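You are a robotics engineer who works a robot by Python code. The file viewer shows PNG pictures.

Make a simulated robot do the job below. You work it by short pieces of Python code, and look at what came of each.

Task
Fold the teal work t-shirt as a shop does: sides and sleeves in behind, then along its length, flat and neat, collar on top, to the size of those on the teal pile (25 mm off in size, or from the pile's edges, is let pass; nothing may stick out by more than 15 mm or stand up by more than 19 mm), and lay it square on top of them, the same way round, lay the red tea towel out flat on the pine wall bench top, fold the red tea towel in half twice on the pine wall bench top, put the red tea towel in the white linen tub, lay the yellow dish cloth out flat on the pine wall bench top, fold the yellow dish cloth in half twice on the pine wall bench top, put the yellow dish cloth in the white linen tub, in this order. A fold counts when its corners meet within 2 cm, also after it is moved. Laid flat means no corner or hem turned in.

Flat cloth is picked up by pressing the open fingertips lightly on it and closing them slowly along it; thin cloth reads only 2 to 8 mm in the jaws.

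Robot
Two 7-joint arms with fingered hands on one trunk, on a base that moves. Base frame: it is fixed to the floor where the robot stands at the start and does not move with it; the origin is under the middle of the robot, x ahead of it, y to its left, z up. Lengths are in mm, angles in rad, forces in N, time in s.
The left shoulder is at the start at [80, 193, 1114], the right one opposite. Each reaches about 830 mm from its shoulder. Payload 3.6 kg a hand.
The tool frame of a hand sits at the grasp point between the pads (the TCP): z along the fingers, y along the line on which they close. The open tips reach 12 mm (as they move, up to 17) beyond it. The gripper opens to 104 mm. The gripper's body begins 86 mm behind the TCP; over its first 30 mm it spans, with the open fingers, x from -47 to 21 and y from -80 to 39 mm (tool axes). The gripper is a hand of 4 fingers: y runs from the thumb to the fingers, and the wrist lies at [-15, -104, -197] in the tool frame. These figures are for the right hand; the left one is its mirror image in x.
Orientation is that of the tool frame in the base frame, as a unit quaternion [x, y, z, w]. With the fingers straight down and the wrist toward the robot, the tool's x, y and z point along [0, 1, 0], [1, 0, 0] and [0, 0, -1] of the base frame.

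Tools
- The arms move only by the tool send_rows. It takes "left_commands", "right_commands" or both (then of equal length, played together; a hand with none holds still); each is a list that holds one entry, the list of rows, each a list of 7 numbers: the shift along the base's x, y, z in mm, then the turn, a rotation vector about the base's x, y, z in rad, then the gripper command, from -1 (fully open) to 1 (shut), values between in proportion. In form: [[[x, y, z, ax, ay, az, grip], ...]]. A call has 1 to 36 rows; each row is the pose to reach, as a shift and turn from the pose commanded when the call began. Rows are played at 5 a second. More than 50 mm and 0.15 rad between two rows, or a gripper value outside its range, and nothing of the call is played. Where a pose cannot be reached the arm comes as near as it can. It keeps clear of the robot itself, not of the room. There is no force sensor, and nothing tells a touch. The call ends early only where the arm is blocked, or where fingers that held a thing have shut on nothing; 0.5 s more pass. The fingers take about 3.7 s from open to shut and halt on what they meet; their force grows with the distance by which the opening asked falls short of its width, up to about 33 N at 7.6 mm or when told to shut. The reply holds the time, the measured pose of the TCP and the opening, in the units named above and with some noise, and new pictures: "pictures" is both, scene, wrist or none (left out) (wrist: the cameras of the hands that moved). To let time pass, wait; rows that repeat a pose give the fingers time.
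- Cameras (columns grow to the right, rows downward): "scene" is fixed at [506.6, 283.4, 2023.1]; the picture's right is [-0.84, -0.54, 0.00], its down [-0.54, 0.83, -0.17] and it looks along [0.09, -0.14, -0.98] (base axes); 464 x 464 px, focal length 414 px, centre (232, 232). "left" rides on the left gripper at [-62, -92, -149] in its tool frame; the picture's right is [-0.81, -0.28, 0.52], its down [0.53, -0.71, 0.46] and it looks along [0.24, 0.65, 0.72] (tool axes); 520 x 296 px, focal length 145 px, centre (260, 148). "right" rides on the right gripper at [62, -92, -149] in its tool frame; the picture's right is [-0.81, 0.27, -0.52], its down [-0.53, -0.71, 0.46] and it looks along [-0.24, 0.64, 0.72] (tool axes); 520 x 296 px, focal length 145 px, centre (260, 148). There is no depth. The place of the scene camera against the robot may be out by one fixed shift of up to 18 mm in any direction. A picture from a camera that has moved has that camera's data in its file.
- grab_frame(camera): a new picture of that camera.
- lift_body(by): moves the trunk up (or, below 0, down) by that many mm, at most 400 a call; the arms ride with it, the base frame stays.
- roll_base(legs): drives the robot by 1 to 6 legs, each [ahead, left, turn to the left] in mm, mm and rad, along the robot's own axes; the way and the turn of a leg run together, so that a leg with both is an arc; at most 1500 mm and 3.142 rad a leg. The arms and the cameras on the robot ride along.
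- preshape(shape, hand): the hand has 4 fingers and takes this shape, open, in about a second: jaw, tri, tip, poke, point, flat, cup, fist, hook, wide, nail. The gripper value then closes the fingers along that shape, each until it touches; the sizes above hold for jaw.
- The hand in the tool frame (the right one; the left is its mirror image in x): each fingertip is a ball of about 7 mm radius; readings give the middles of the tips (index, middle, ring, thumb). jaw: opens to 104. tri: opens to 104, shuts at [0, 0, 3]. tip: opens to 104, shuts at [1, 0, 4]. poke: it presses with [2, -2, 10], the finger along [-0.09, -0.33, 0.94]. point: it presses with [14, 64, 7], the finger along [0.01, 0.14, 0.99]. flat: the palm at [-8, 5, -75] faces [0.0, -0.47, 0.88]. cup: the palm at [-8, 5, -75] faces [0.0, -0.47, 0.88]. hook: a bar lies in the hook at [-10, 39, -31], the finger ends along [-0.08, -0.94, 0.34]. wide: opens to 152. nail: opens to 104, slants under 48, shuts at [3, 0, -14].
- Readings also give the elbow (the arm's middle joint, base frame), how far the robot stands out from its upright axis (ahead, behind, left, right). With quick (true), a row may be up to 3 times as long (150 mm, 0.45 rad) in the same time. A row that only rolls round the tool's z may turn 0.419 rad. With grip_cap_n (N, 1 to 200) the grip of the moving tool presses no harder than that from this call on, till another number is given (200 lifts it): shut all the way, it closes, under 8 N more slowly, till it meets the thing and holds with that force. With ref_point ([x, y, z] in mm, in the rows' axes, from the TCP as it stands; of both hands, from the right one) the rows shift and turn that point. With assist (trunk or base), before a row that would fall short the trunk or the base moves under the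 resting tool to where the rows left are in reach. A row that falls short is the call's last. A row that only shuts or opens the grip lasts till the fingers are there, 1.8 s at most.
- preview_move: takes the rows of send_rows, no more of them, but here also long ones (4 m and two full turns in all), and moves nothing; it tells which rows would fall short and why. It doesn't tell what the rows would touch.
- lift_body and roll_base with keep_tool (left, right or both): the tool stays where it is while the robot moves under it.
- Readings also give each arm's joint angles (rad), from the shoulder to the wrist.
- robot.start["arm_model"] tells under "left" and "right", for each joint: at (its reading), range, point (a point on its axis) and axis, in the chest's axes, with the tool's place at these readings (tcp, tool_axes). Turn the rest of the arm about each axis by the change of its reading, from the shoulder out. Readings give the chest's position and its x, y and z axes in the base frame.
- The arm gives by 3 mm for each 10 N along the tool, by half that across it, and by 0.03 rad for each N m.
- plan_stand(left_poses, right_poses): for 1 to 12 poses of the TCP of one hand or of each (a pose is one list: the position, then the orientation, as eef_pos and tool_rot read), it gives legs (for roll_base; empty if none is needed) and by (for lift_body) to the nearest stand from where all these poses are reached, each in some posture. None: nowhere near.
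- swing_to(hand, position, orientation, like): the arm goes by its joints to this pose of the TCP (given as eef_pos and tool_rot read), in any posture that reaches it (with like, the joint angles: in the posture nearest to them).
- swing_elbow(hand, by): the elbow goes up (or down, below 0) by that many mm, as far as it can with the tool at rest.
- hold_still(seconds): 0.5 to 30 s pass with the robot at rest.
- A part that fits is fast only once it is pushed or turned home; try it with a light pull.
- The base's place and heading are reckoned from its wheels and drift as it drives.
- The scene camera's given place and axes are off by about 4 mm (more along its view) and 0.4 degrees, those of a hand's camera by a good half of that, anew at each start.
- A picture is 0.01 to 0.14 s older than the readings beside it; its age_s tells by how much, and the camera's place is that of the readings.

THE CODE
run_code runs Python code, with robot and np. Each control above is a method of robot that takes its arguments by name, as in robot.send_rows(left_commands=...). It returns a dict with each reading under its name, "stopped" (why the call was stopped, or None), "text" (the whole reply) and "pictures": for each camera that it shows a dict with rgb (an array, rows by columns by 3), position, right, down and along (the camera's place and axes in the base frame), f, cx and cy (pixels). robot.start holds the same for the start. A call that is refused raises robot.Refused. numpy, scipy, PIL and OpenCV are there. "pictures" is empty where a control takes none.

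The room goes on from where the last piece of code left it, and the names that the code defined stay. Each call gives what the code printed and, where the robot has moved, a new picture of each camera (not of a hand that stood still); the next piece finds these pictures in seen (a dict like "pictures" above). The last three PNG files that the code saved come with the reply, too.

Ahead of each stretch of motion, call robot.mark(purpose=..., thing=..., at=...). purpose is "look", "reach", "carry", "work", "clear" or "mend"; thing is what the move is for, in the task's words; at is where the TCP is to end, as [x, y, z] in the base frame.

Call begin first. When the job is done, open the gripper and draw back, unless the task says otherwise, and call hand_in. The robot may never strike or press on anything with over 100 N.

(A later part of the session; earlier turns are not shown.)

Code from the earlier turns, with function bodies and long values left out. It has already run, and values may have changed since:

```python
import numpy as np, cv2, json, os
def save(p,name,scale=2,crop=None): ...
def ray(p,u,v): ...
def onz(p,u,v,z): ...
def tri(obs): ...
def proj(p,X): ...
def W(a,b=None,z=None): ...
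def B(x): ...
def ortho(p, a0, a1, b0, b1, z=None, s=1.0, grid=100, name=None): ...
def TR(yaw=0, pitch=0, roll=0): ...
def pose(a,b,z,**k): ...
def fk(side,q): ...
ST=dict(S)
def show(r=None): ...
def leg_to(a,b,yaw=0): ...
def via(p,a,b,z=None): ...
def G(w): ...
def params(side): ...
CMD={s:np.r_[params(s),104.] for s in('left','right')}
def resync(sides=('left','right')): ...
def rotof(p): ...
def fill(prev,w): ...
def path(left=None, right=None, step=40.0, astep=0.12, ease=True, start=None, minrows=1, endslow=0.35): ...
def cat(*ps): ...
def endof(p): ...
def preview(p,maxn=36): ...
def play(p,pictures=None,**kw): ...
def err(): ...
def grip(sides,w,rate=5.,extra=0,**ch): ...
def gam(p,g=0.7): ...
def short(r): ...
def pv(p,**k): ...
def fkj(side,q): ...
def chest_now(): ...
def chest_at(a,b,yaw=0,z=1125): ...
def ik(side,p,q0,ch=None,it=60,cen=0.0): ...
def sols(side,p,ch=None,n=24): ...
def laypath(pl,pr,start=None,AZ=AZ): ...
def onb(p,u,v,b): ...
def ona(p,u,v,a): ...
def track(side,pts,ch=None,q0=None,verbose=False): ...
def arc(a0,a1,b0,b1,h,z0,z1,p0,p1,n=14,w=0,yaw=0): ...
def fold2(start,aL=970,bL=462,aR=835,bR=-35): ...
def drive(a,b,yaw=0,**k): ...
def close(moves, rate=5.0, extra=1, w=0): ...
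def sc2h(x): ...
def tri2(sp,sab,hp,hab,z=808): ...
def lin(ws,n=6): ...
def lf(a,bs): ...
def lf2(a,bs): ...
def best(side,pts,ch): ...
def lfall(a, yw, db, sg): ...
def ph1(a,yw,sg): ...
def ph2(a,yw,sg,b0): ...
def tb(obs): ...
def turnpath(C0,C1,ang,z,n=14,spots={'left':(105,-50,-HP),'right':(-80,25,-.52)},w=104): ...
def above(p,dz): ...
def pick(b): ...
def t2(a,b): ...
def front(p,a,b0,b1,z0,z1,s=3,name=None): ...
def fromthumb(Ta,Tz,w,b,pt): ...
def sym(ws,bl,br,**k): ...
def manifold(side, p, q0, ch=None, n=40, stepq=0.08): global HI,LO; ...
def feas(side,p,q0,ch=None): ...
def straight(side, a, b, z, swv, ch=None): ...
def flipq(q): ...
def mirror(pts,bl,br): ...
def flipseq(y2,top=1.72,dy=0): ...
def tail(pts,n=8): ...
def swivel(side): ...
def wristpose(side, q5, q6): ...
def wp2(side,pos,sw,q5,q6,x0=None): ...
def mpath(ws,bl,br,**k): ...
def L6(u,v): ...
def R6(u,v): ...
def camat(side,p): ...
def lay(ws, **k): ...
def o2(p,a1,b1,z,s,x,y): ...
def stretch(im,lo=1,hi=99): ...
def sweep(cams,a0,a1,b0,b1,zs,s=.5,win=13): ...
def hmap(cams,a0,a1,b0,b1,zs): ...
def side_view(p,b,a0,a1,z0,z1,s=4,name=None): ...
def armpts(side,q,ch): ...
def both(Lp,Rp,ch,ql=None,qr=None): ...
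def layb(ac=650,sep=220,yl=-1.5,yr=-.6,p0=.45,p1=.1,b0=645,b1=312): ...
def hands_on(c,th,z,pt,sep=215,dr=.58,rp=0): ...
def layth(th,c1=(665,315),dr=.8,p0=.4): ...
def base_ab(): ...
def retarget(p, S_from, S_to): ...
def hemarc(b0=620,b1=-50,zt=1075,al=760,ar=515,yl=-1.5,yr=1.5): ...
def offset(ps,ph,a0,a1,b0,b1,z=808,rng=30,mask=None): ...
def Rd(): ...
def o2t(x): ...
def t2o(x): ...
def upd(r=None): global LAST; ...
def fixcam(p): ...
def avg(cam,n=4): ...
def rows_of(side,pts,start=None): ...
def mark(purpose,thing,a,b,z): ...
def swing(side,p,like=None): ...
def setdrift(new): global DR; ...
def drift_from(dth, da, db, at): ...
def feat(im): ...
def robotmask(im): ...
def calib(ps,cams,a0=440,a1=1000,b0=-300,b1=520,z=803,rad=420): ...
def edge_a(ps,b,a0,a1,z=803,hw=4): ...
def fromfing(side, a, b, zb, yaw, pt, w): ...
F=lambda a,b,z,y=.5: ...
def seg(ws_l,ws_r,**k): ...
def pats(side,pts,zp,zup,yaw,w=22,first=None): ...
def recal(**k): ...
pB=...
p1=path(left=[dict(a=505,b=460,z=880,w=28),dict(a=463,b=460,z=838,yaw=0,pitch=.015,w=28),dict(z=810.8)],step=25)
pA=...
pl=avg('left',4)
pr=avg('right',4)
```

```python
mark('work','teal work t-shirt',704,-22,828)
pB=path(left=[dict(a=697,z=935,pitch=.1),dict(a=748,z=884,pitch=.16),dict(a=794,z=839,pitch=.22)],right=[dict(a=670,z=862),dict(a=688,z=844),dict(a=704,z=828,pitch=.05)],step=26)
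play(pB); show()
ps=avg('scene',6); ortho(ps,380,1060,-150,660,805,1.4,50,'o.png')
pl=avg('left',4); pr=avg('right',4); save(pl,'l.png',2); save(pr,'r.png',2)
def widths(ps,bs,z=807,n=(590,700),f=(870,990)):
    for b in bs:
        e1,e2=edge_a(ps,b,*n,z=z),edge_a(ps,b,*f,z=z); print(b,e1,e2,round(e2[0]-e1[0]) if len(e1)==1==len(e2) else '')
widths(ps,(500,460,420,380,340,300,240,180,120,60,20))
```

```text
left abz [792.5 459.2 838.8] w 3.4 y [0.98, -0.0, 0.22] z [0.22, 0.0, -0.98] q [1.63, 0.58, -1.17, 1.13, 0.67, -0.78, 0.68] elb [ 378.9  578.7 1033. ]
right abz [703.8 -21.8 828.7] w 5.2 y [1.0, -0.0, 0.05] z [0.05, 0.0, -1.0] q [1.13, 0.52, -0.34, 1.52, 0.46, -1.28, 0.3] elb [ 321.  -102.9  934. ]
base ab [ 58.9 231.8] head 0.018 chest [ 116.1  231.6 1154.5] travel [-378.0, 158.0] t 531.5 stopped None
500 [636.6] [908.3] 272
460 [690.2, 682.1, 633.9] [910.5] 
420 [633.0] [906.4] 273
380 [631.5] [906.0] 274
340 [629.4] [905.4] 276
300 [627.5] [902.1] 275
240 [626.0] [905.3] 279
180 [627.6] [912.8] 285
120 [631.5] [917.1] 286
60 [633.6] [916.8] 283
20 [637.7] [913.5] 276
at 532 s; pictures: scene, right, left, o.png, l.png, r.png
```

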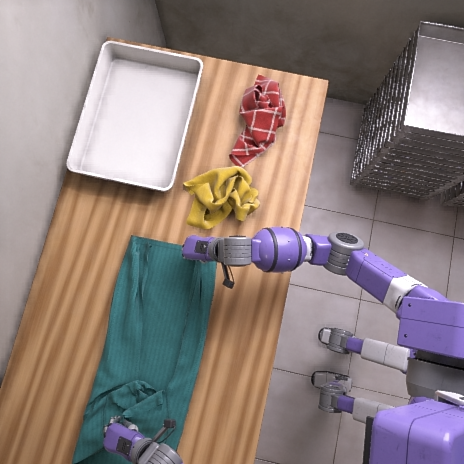

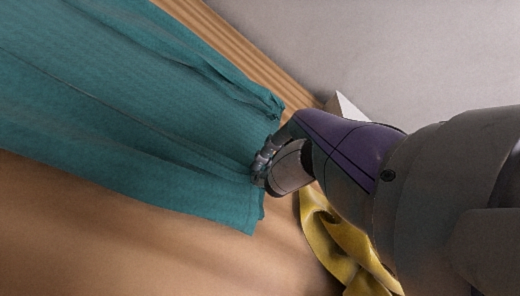

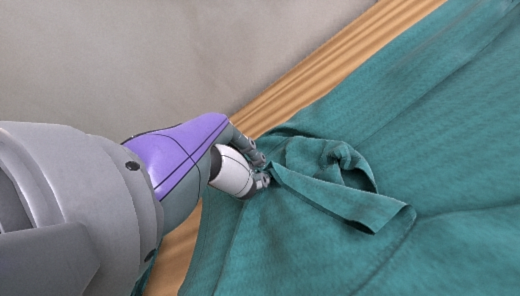

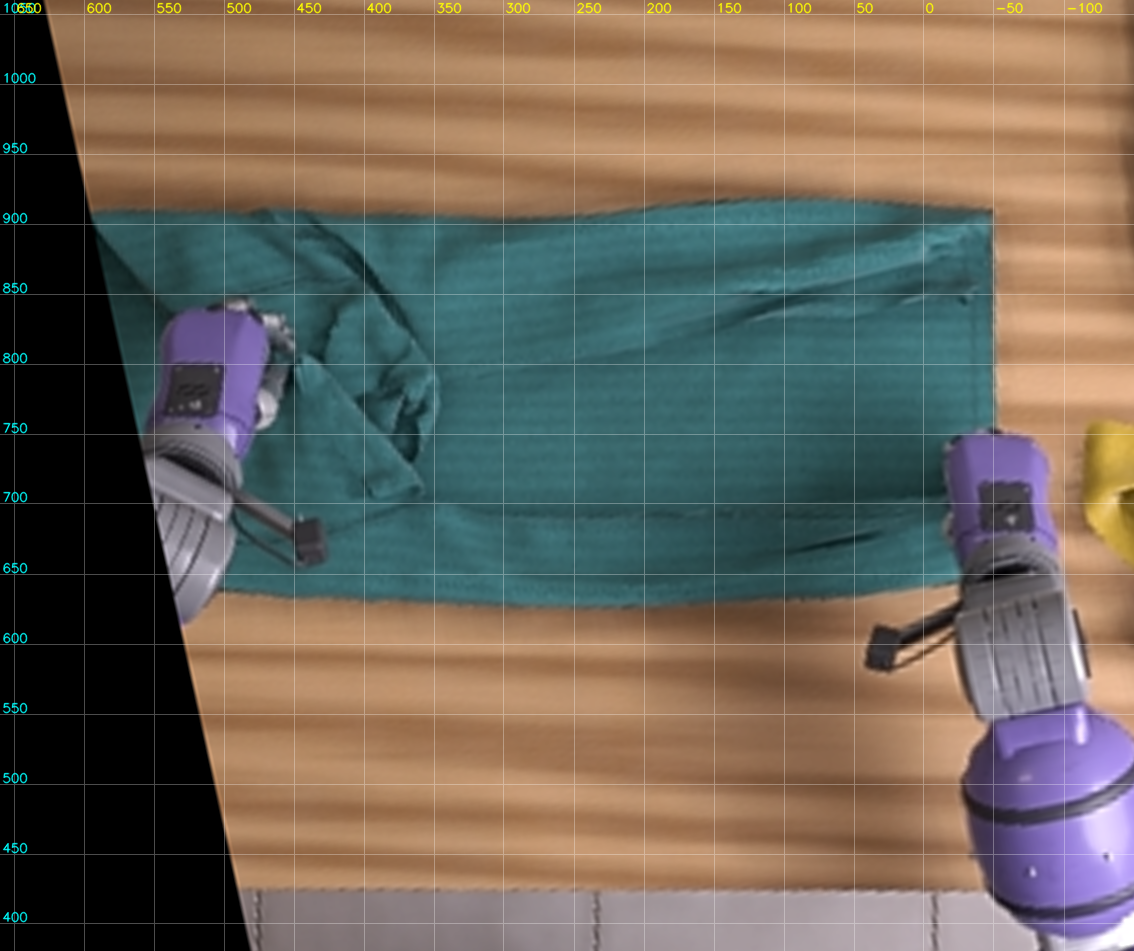

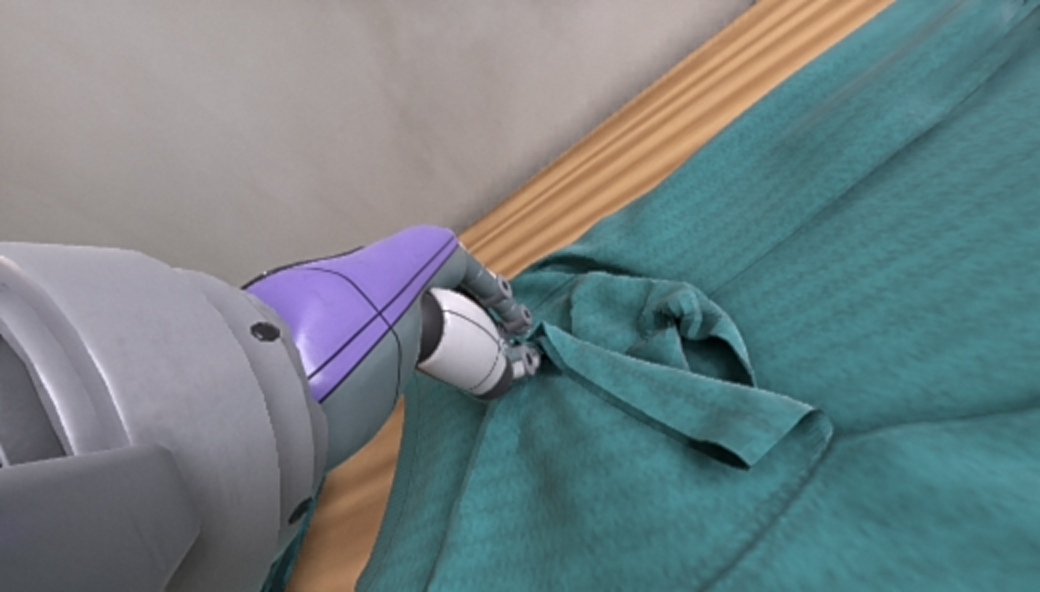

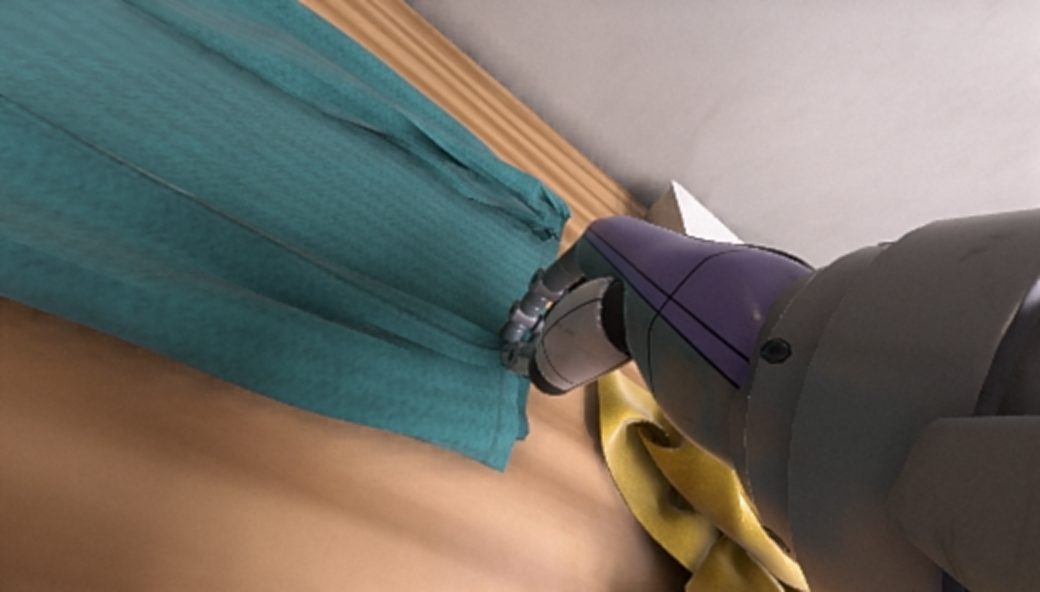

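```python
p=path(left=[dict(a=820,b=463,z=839,pitch=.26)],right=[dict(a=740,b=-27,z=828,pitch=.08)],step=14)
print(pv(p)); play(p); show()
ps=avg('scene',6); ortho(ps,380,1060,-150,660,805,1.4,50,'o.png')
pl=avg('left',4); pr=avg('right',4); save(pr,'r.png',2)
widths(ps,(500,460,420,380,340,300,240,180,120,60,20,0))
```

```text
5 rows: every row is in reach
left abz [818.6 463.1 838.5] w 2.9 y [0.97, -0.0, 0.26] z [0.26, 0.0, -0.97] q [1.65, 0.51, -1.16, 0.97, 0.68, -0.69, 0.62] elb [ 390.6  559.3 1034. ]
right abz [740.5 -26.8 828. ] w 5.2 y [1.0, -0.0, 0.08] z [0.08, 0.0, -1.0] q [1.23, 0.47, -0.36, 1.34, 0.45, -1.19, 0.24] elb [343.1 -88.9 947. ]
base ab [ 58.9 231.8] head 0.018 chest [ 116.3  231.8 1154.5] travel [-378.0, 158.0] t 533.2 stopped None
500 [649.8] [908.6] 259
460 [647.6] [910.5] 263
420 [647.6] [906.5] 259
380 [647.8] [906.1] 258
340 [645.1] [905.5] 260
300 [644.9] [902.2] 257
240 [645.7] [905.6] 260
180 [647.7] [912.9] 265
120 [651.1] [917.2] 266
60 [657.3] [916.9] 260
20 [661.1] [914.0] 253
0 [662.2] [911.9] 250
at 533 s; pictures: scene, right, left, o.png, r.png
```

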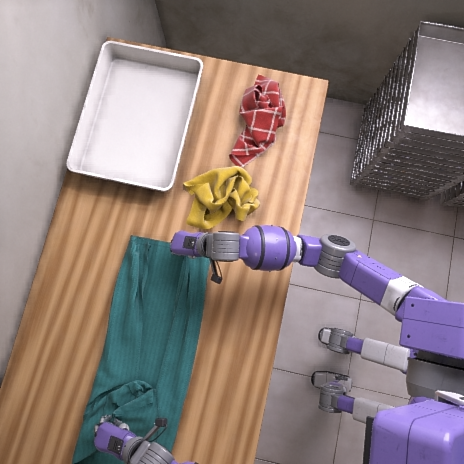

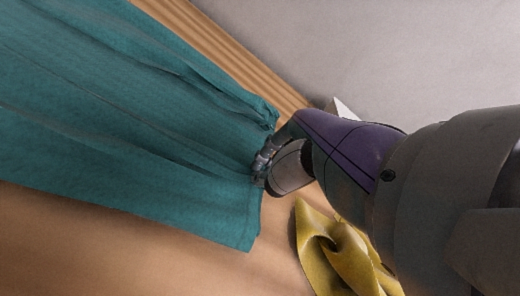

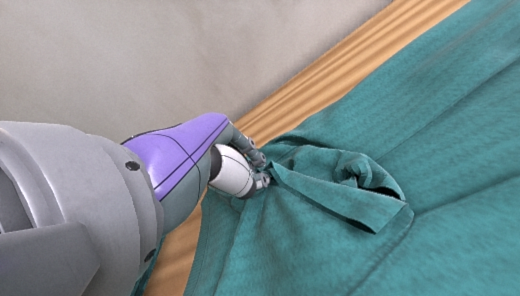

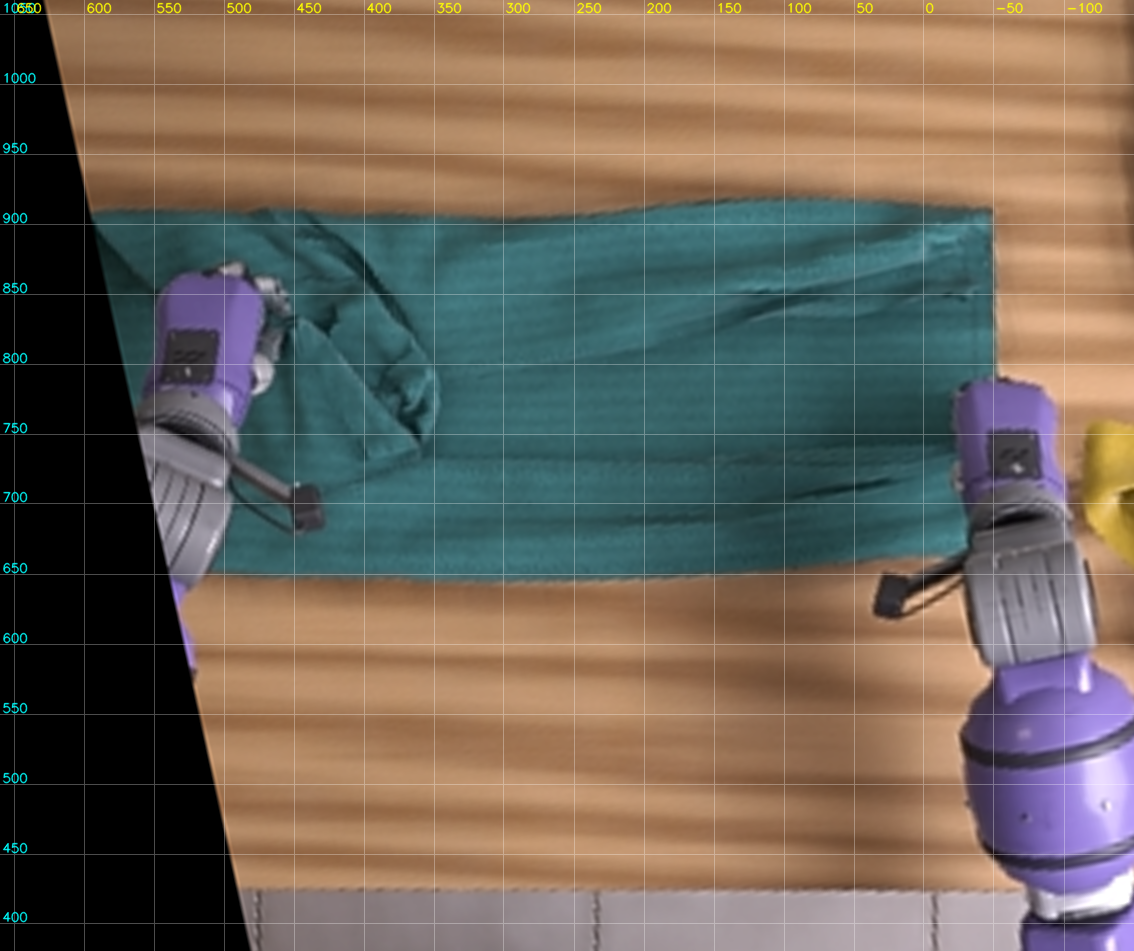

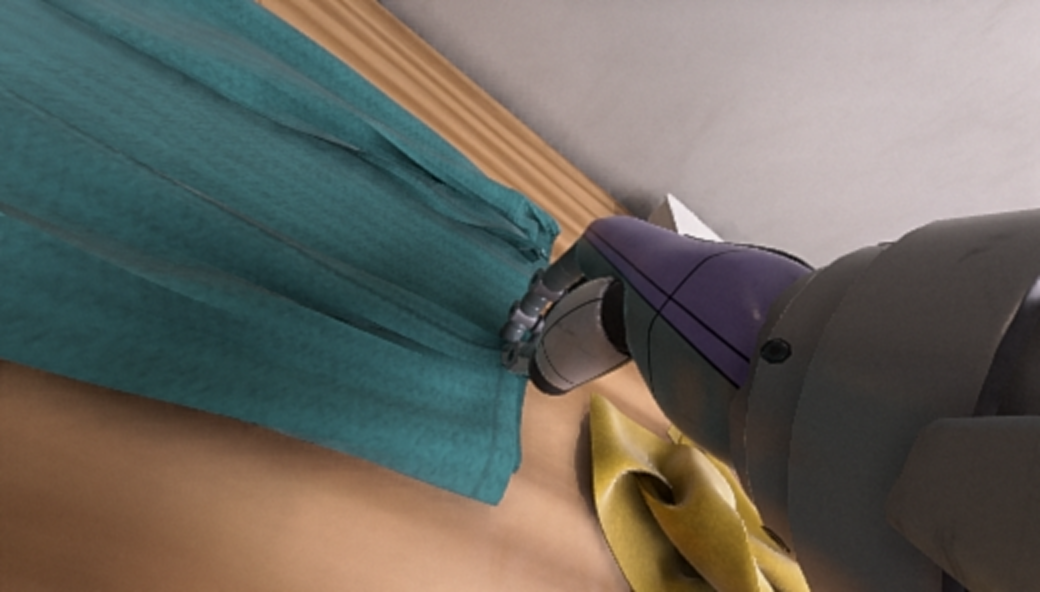

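```python
def release(moves,w=40,rate=7,extra=2,start=None):
    st=start or CMD;out={};n=int(np.ceil(w/rate))
    for s,ch in moves.items():
        t=fill(st[s],ch);t[6]=w;k=np.minimum(np.arange(1,n+1+extra)/n,1)[:,None];out[s]=st[s]+(t-st[s])*k
    return out
p1=path(left=[dict(z=830)],right=[dict(z=822)],step=14)
mark('clear','teal work t-shirt',760,-90,900)
p2=release({'left':dict(a=837,z=834),'right':dict(a=757,z=823)},w=38,start=endof(p1))
p3=path(left=[dict(a=832,z=872),dict(a=700,b=560,z=925,pitch=.05)],right=[dict(z=865),dict(a=700,b=-120,z=915,pitch=.015)],start=endof(p2),step=36)
p=cat(p1,p2,p3); print(pv(p)); play(p); show()
ps=avg('scene',6); ortho(ps,560,1000,-150,660,807,1.5,50,'o.png')
pl=avg('left',4); pr=avg('right',4); save(pl,'l.png',2); ortho(pl,600,960,300,700,810,2.4,20,'o2.png')
widths(ps,(500,460,420,380,340,300,240,180,120,60,20,0,-30))
```

```text
18 rows: every row is in reach
left abz [698.6 560.3 925.4] w 37.2 y [1.0, 0.0, 0.05] z [0.05, -0.0, -1.0] q [1.74, 0.98, -1.14, 1.5, 1.05, -1.06, 0.51] elb [ 312.7  672.5 1089. ]
right abz [ 700.  -120.   915.2] w 36.9 y [1.0, -0.0, 0.02] z [0.02, -0.0, -1.0] q [1.28, 0.67, -0.22, 1.45, 0.66, -1.44, 0.11] elb [ 331.7 -146.   984. ]
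base ab [ 58.9 231.8] head 0.018 chest [ 116.1  231.6 1154.6] travel [-378.0, 158.0] t 537.5 stopped None
500 [650.5] [908.5] 258
460 [648.2] [910.5] 262
420 [647.7] [906.5] 259
380 [647.8] [906.1] 258
340 [645.4] [905.5] 260
300 [645.1] [902.2] 257
240 [645.6] [905.7] 260
180 [647.1] [912.8] 266
120 [649.3] [917.2] 268
60 [653.0] [916.8] 264
20 [658.1] [914.2] 256
0 [659.9] [912.0] 252
-30 [661.3] [910.1] 249
at 537 s; pictures: scene, right, left, o.png, l.png, o2.png
```

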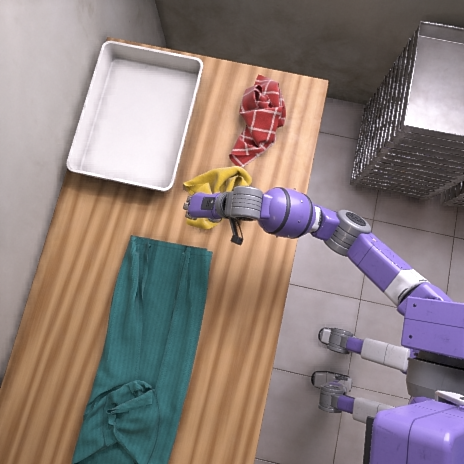

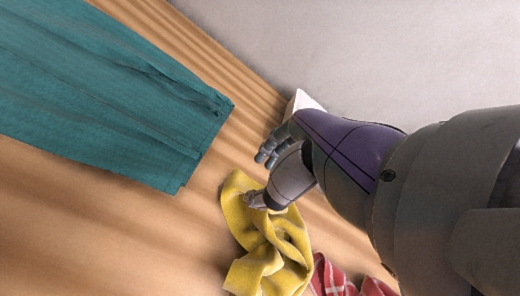

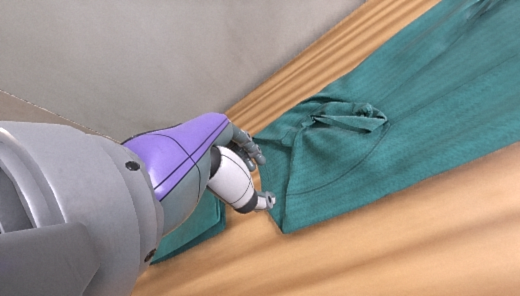

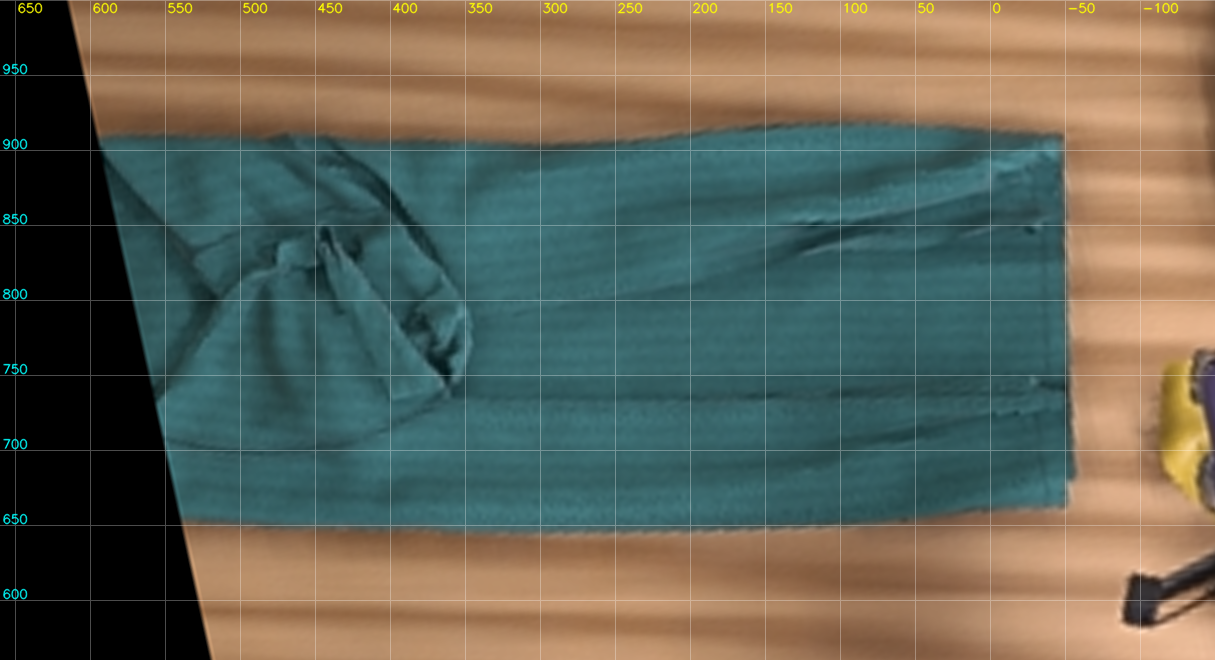

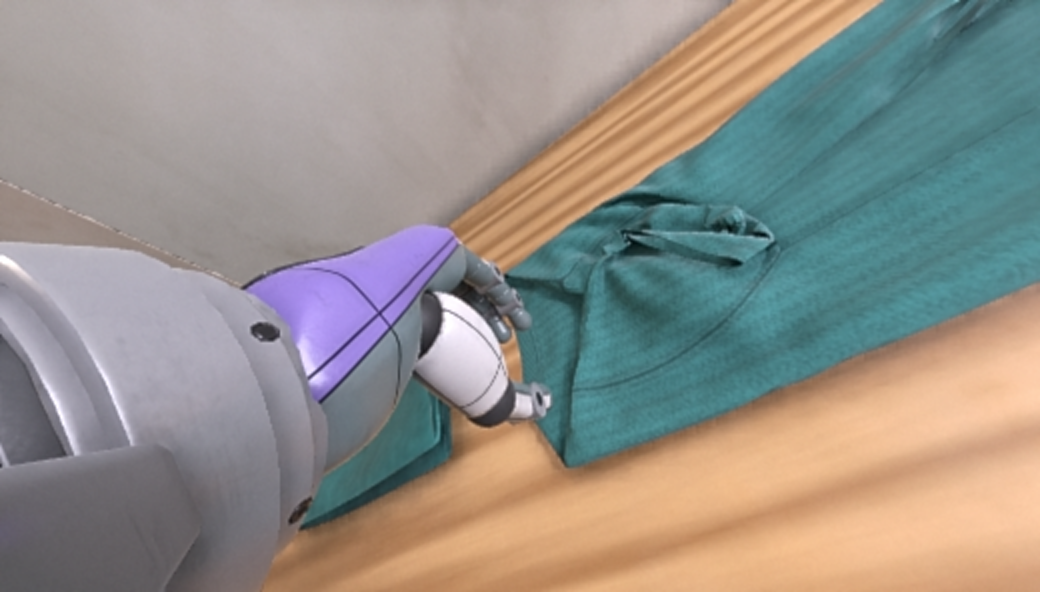

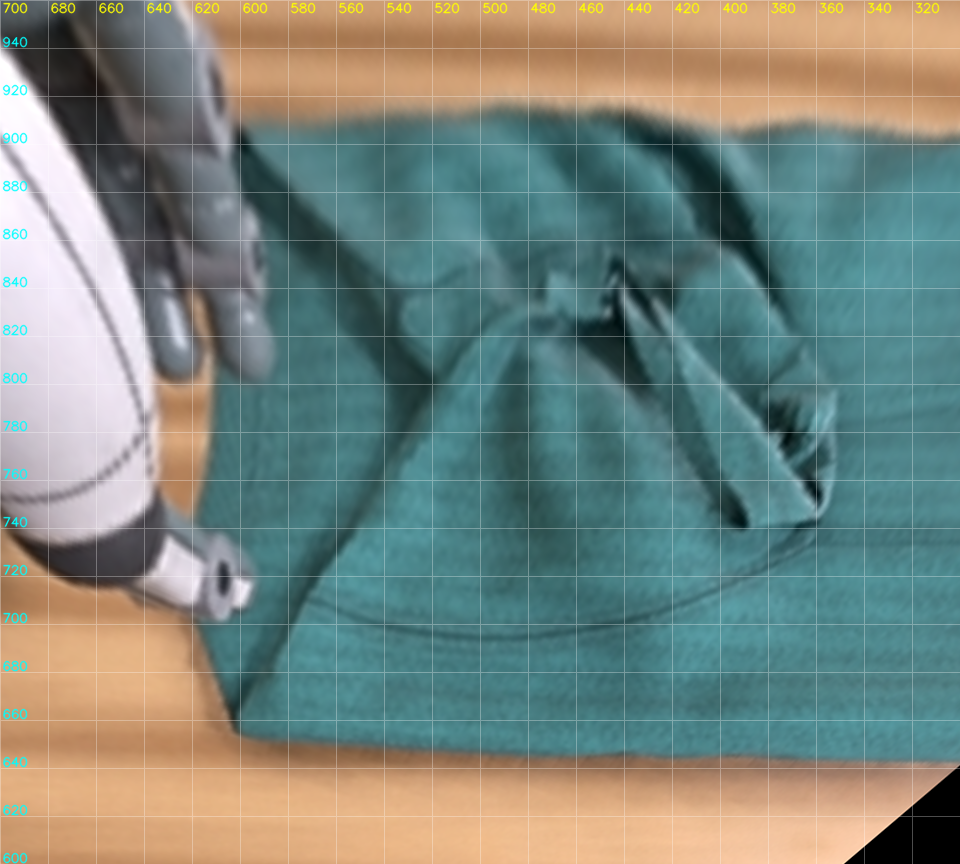

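```python
P=lambda a,b,z,y,pt=.015,r=0:np.array([a,b,z,y,pt,r,0.])
for ba in (270,300):
  for cz in (1154,1210):
    for bb in (0,50,100,150,200):
        Lp=lin([P(672,-30,812,-1.5),P(672,285,1125,-1.5)],4);Rp=lin([P(888,-30,812,1.35),P(888,285,1125,1.35)],4)
        print(ba,cz,bb,both(Lp,Rp,chest_at(ba,bb,0,cz))[:6])
```

```text
270 1154 0 ('err', [0.0, 133.0], 'marg', [0.21, 0.0], 'gap', 216)
270 1154 50 ('err', [0.0, 71.0], 'marg', [0.29, 0.14], 'gap', 213)
270 1154 100 ('err', [0.0, 30.0], 'marg', [0.36, 0.0], 'gap', 214)
270 1154 150 ('err', [0.0, 1.0], 'marg', [0.41, 0.11], 'gap', 214)
270 1154 200 ('err', [0.0, 0.0], 'marg', [0.38, 0.35], 'gap', 193)
270 1210 0 ('err', [0.0, 136.0], 'marg', [0.34, 0.0], 'gap', 216)
270 1210 50 ('err', [0.0, 95.0], 'marg', [0.41, 0.12], 'gap', 216)
270 1210 100 ('err', [0.0, 28.0], 'marg', [0.42, 0.0], 'gap', 215)
270 1210 150 ('err', [0.0, 0.0], 'marg', [0.42, 0.15], 'gap', 206)
270 1210 200 ('err', [0.0, 0.0], 'marg', [0.35, 0.37], 'gap', 183)
300 1154 0 ('err', [0.0, 109.0], 'marg', [0.24, 0.0], 'gap', 216)
300 1154 50 ('err', [0.0, 48.0], 'marg', [0.24, 0.0], 'gap', 216)
300 1154 100 ('err', [0.0, 0.0], 'marg', [0.26, 0.1], 'gap', 216)
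300 1154 150 ('err', [0.0, 0.0], 'marg', [0.3, 0.32], 'gap', 216)
300 1154 200 ('err', [0.0, 0.0], 'marg', [0.33, 0.47], 'gap', 209)
300 1210 0 ('err', [0.0, 133.0], 'marg', [0.3, 0.1], 'gap', 216)
300 1210 50 ('err', [0.0, 28.0], 'marg', [0.29, 0.0], 'gap', 216)
300 1210 100 ('err', [0.0, 0.0], 'marg', [0.3, 0.13], 'gap', 216)
300 1210 150 ('err', [0.0, 0.0], 'marg', [0.3, 0.33], 'gap', 216)
300 1210 200 ('err', [0.0, 0.0], 'marg', [0.33, 0.49], 'gap', 202)
at 537 s; pictures: none, as the robot has not moved
```

```python
def pats2(L,R,zup=842,w=22,start=None):
    # L,R: lists of (a,b,zpress,yaw[,pitch]); both hands press together
    out=None;st=start or CMD
    for l,r_ in zip(L or [None]*len(R),R or [None]*len(L)):
        d={s:v for s,v in(('left',l),('right',r_)) if v is not None}
        q1=path(**{s:[dict(a=v[0],b=v[1],z=zup+max(0,v[2]-815),yaw=v[3],pitch=v[4] if len(v)>4 else .015,w=w)] for s,v in d.items()},start=st,step=46,ease=False)
        q2=path(**{s:[dict(z=v[2])] for s,v in d.items()},start=endof(q1),step=20,ease=False)
        q3=path(**{s:[dict(z=zup+max(0,v[2]-815))] for s,v in d.items()},start=endof(q2),step=40,ease=False)
        q=cat(q1,q2,{s:q2[s][-1:].copy() for s in d},q3);out=q if out is None else cat(out,q);st=endof(q)
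    return out
mark('work','teal work t-shirt',642,330,813)
p0=path(left=[dict(a=660,b=565,z=880,w=22)],right=[dict(a=670,b=-50,z=880,w=22)],step=40,endslow=.9)
p=cat(p0,pats2([(646,560,813.2,0),(642,478,813.2,0),(640,396,813.2,0),(638,314,813.2,0)],[(653,-4,813.2,0),(646,78,813.2,0),(641,160,813.2,0),(638,-1,0,0)][:3]+[(641,160,843,0)],start=endof(p0)))
# the right hand's last press would be too near the left: it waits above instead
p0=path(left=[dict(a=655,b=400,z=885,w=22)],right=[dict(a=670,b=-50,z=880,w=22)],step=44,endslow=.9)
p=cat(p0,pats2([(638,318,813.2,0),(640,398,813.2,0),(642,478,813.2,0),(646,560,813.2,0)],[(653,-4,813.2,0),(646,80,813.2,0),(641,164,813.2,0),(638,248,813.2,0)],start=endof(p0)))
t=pv(p); print(t)
if 'every row' in t:
    play(p); show()
    ps=avg('scene',6); ortho(ps,560,1000,-150,660,807,1.5,50,'o.png'); pl=avg('left',4); save(pl,'l.png',2)
    widths(ps,(460,420,380,340,300,180,120,60,20,0,-30))
```

```text
30 rows: every row is in reach
left abz [644.7 560.5 841.7] w 21.6 y [1.0, 0.0, 0.02] z [0.02, -0.0, -1.0] q [1.58, 1.1, -1.23, 1.67, 0.94, -0.92, 0.68] elb [ 274.   692.9 1072. ]
right abz [638.3 247.9 841.8] w 20.8 y [1.0, 0.0, 0.02] z [0.02, -0.0, -1.0] q [1.26, 0.12, -0.8, 1.64, 0.13, -1.62, 0.81] elb [362.   25.8 927. ]
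base ab [ 58.9 231.8] head 0.018 chest [ 116.3  231.7 1154.5] travel [-378.0, 158.0] t 544.0 stopped None
460 [646.4] [910.5] 264
420 [646.6] [906.4] 260
380 [646.6] [906.1] 260
340 [643.6] [905.6] 262
300 [643.4] [902.2] 259
180 [646.1] [912.9] 267
120 [648.2] [917.2] 269
60 [650.4] [916.8] 266
20 [654.9] [913.9] 259
0 [657.5] [911.8] 254
-30 [660.0] [909.7] 250
at 544 s; pictures: scene, right, left, o.png, l.png
```

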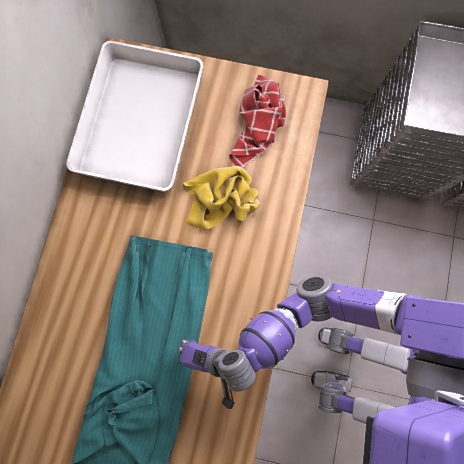

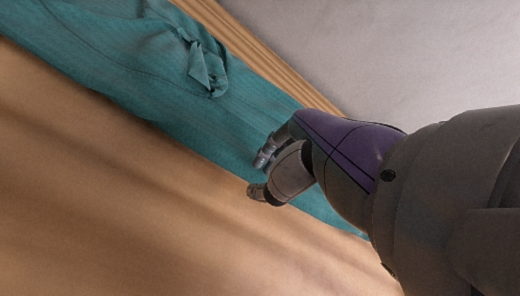

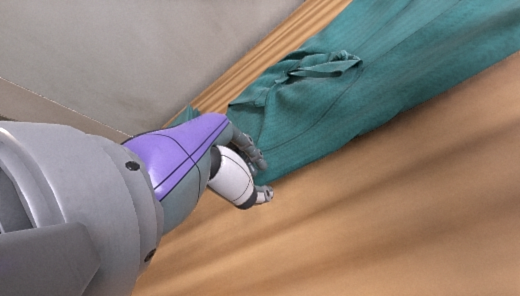

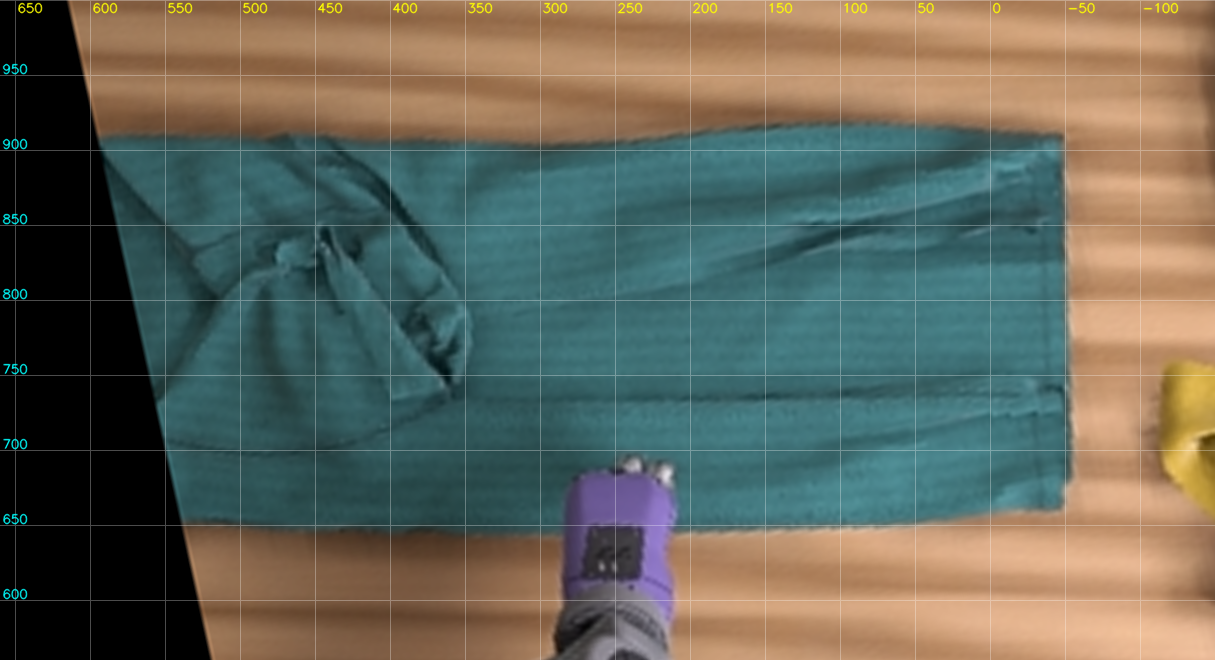

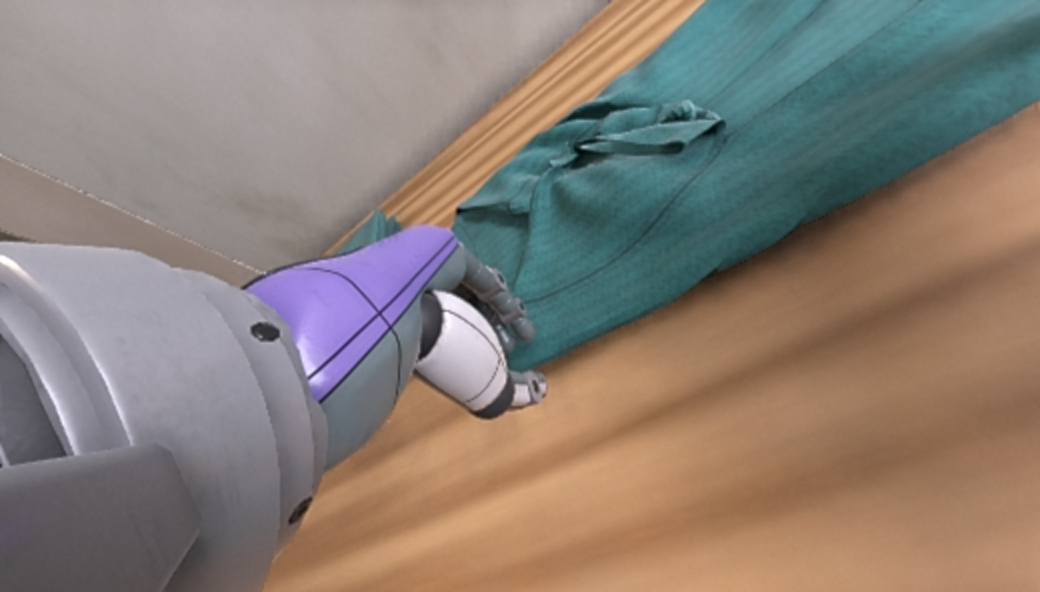

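```python
mark('reach','teal work t-shirt',886,225,885)
play(path(left=[dict(z=885,b=590)],right=[dict(z=885,b=262)],step=35))
drive(298,208,0)
ps,pl,pr=recal(); show()
ortho(pl,640,1120,480,1000,806,1.8,20,'o2.png'); save(pl,'l.png',2)
```

```text
drift [ 0.   0.4 -6.6] fit 0.709
left abz [894.8 564.4 884.7] w 21.6 y [1.0, -0.02, 0.02] z [0.02, -0.0, -1.0] q [1.64, 1.16, -1.19, 1.66, 1.06, -0.96, 0.56] elb [ 516.8  685.  1090. ]
right abz [880.5 237.  885. ] w 20.8 y [1.0, -0.02, 0.01] z [0.01, -0.0, -1.0] q [1.37, 0.11, -0.84, 1.65, 0.21, -1.71, 0.86] elb [622.4  12.6 954. ]
base ab [298.9 222.8] head -0.004 chest [ 358.1  218.6 1155.3] travel [-379.0, 157.0] t 547.0 stopped None
at 547 s; pictures: scene, right, left, o2.png, l.png
```

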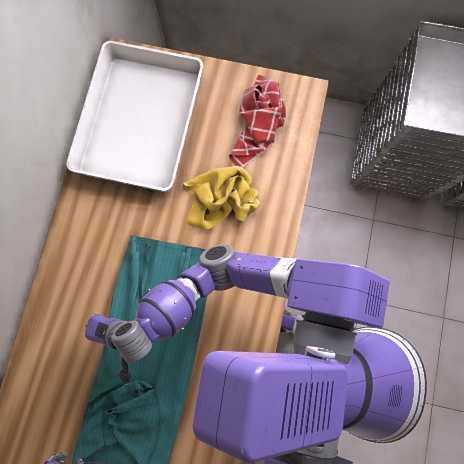

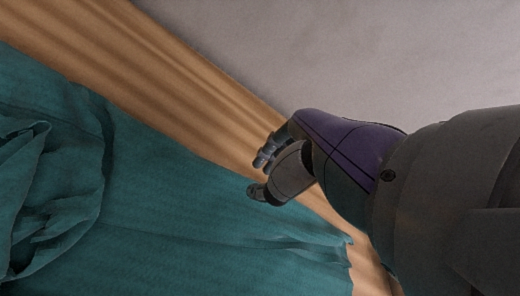

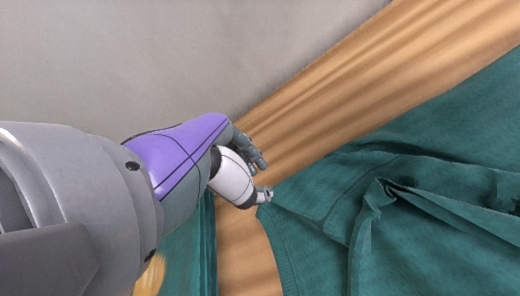

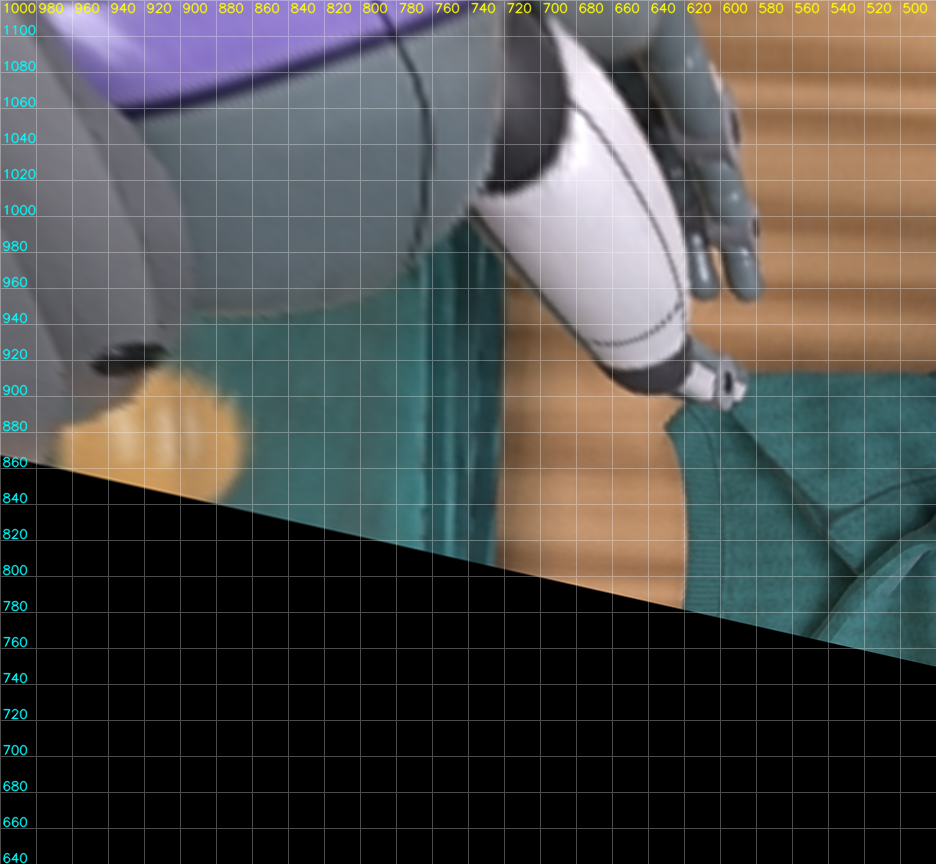

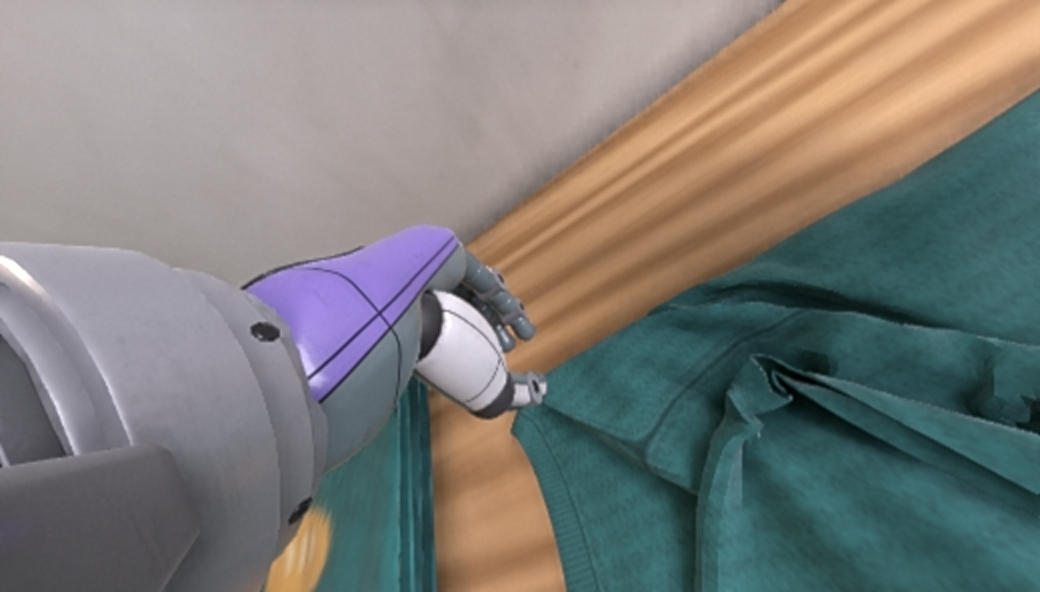

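```python
hmap([pl,pr],740,920,330,530,np.arange(800,845,1.5))
```

```text
b  520  500  480  460  440  420  400  380  360  340
 910  828  828  825  824  822  825  818  813  813  815
 890    .  831  825  825  825  827  827  843  824  843
 870  809  843  821  822  822  824  825  824  824  827
 850    .    .  843  825    .  819  819  819  824  821
 830    .    .  819  827  825  824  819  816    .    .
 810    .    .    .  828  828  803  815  816    .    .
 790    .    .    .    .  828  827    .    .    .    .
 770    .    .    .    .    .    .    .    .    .    .
 750    .    .    .    .    .    .    .    .    .    .
at 547 s; pictures: none, as the robot has not moved
```

```python
mark('work','teal work t-shirt',850,60,814)
p=pats2([(883,562,813.2,0),(883,482,814,0),(879,402,814,0),(825,445,815.5,.1),(772,400,815.5,.2)],
        [(878,248,813.2,0),(887,168,813.2,0),(889,88,813.2,0),(884,-8,813.8,0),(845,70,813.5,0)],zup=846)
t=pv(p); print(t)
if 'every row' in t:
    play(p); show()
    ps=avg('scene',6); pl=avg('left',4); save(pl,'l.png',2); pr=avg('right',4)
    for b in (560,500,460,420,380,340,300,240,180,120,0,-30): print(b,edge_a(ps,b,870,990,z=807))
```

```text
30 rows: every row is in reach
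left abz [771.6 399.6 846.6] w 22.6 y [0.98, 0.2, 0.02] z [0.02, -0.0, -1.0] q [1.47, 0.99, -1.25, 2.28, 0.52, -1.52, 1.43] elb [ 540.2  656.5 1039. ]
right abz [844.5  70.1 846.2] w 22.6 y [1.0, -0.0, 0.02] z [0.02, -0.0, -1.0] q [1.11, 0.58, -0.65, 1.98, 0.4, -1.55, 0.75] elb [ 544.  -130.3  933. ]
base ab [299.3 222.7] head -0.004 chest [ 357.9  218.5 1155.1] travel [-379.0, 157.0] t 553.5 stopped None
560 [909.7]
500 [910.9]
460 [911.7]
420 [908.4]
380 [906.4]
340 [906.4]
300 [905.4]
240 [911.0]
180 [915.3]
120 [919.6]
0 [921.9]
-30 [916.0]
at 553 s; pictures: scene, right, left, l.png
```

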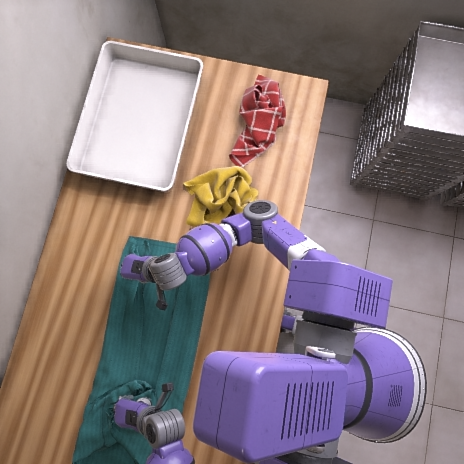

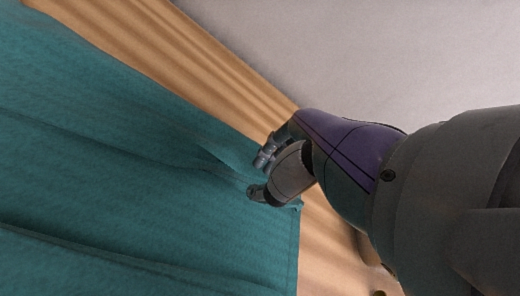

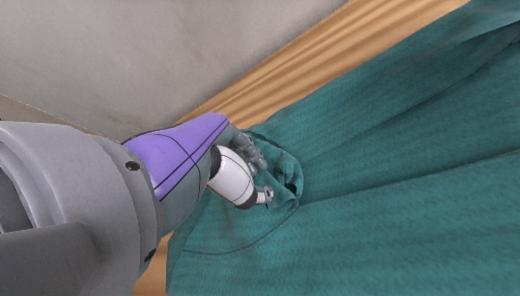

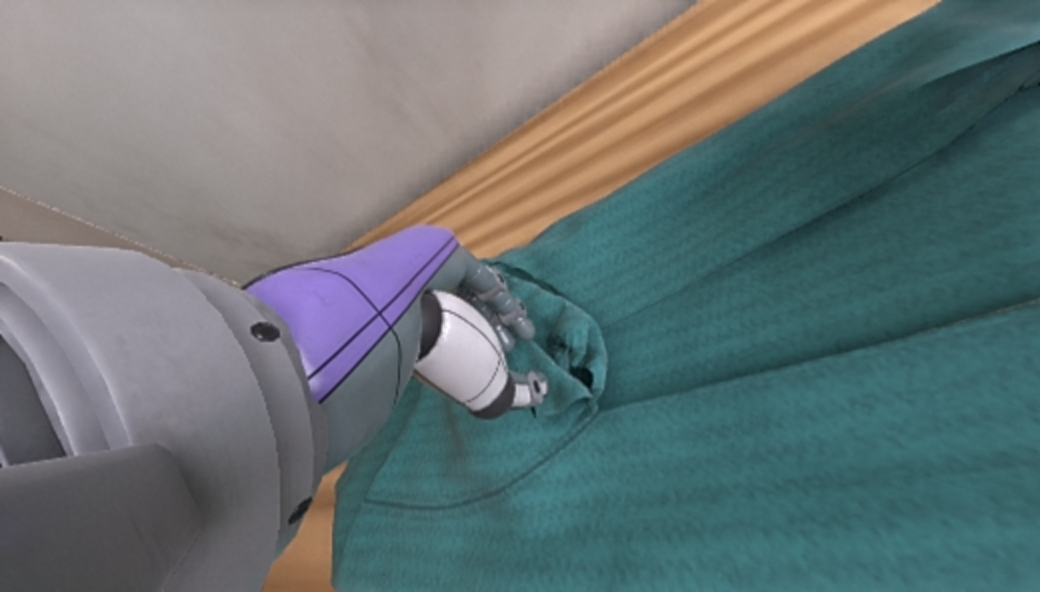

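```python
ql,qr=np.array(ST['left_joint angles']),np.array(ST['right_joint angles'])
for yr in (1.3,1.45):
    Lp=lin([P(672,-25,812,-1.5),P(672,200,1040,-1.5)],5);Rp=lin([P(886,-25,812,yr),P(886,200,1040,yr)],5)
    print(yr,both(Lp,Rp,chest_at(299,223,0,1155)))
    for bb in (420,460,500):
        Lp=lin([P(672,bb-23,1040,-1.5),P(672,615,830,-1.5)],5);Rp=lin([P(886,bb-23,1040,yr),P(886,615,830,yr)],5)
        print('  ',bb,both(Lp,Rp,chest_at(299,bb,0,1155)))
p=path(left=[dict(a=735,b=300,z=885,yaw=-.35),dict(a=690,b=120,z=890,yaw=-1.0),dict(a=672,b=-26,z=850,yaw=-1.5,w=28)],
       right=[dict(a=860,b=35,z=872,yaw=.4),dict(a=880,b=-10,z=872,yaw=1.0),dict(a=886,b=-24,z=850,yaw=1.42,w=28)],step=42,astep=.14)
print(pv(p))
```

```text
1.3 ('err', [0.0, 0.0], 'marg', [0.33, 0.56], 'gap', 203, [[1.5, -0.1, -1.4, 1.5, 1.0, -1.1, -0.0], [1.4, 0.7, -0.7, 1.1, 1.6, -1.4, -1.2], [1.9, 0.6, -1.1, 2.2, 1.7, -1.3, 0.0], [1.9, 0.4, -1.0, 1.3, 1.6, -1.4, -0.5]])
   420 ('err', [0.0, 0.0], 'marg', [0.24, 0.2], 'gap', 213, [[1.9, 0.6, -1.1, 2.2, 1.7, -1.3, 0.0], [1.9, 0.4, -1.0, 1.3, 1.6, -1.4, -0.5], [1.2, 1.3, -0.9, 2.1, 1.7, -1.0, -0.9], [1.7, -0.2, -1.1, 0.7, 1.3, -1.0, -0.6]])
   460 ('err', [0.0, 0.0], 'marg', [0.25, 0.35], 'gap', 213, [[1.9, 0.6, -1.1, 2.2, 1.7, -1.3, 0.0], [1.9, 0.4, -1.0, 1.3, 1.6, -1.4, -0.5], [1.2, 1.2, -1.0, 2.2, 1.6, -1.0, -0.7], [1.6, -0.1, -1.1, 0.9, 1.3, -1.0, -0.5]])
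   500 ('err', [0.0, 0.0], 'marg', [0.25, 0.47], 'gap', 213, [[1.9, 0.6, -1.1, 2.2, 1.7, -1.3, 0.0], [1.9, 0.4, -1.0, 1.3, 1.6, -1.4, -0.5], [1.3, 1.1, -1.1, 2.2, 1.5, -1.0, -0.6], [1.6, 0.1, -1.1, 1.0, 1.3, -1.1, -0.5]])
1.45 ('err', [0.0, 0.0], 'marg', [0.33, 0.5], 'gap', 198, [[1.5, -0.1, -1.4, 1.5, 1.0, -1.1, -0.0], [1.5, 0.7, -0.8, 1.0, 1.6, -1.5, -1.4], [1.9, 0.6, -1.1, 2.2, 1.7, -1.3, 0.0], [1.9, 0.4, -1.0, 1.2, 1.6, -1.5, -0.6]])
   420 ('err', [0.0, 0.0], 'marg', [0.24, 0.11], 'gap', 214, [[1.9, 0.6, -1.1, 2.2, 1.7, -1.3, 0.0], [1.9, 0.4, -1.0, 1.2, 1.6, -1.5, -0.6], [1.2, 1.3, -0.9, 2.1, 1.7, -1.0, -0.9], [1.7, -0.3, -1.0, 0.5, 1.4, -1.1, -0.9]])
   460 ('err', [0.0, 0.0], 'marg', [0.25, 0.29], 'gap', 214, [[1.9, 0.6, -1.1, 2.2, 1.7, -1.3, 0.0], [1.9, 0.4, -1.0, 1.2, 1.6, -1.5, -0.6], [1.2, 1.2, -1.0, 2.2, 1.6, -1.0, -0.7], [1.7, -0.1, -1.1, 0.8, 1.4, -1.1, -0.8]])
   500 ('err', [0.0, 0.0], 'marg', [0.25, 0.42], 'gap', 214, [[1.9, 0.6, -1.1, 2.2, 1.7, -1.3, 0.0], [1.9, 0.4, -1.0, 1.2, 1.6, -1.5, -0.6], [1.3, 1.1, -1.1, 2.2, 1.5, -1.0, -0.6], [1.6, 0.0, -1.1, 0.9, 1.4, -1.1, -0.8]])
14 rows: every row is in reach
at 553 s; pictures: scene
```

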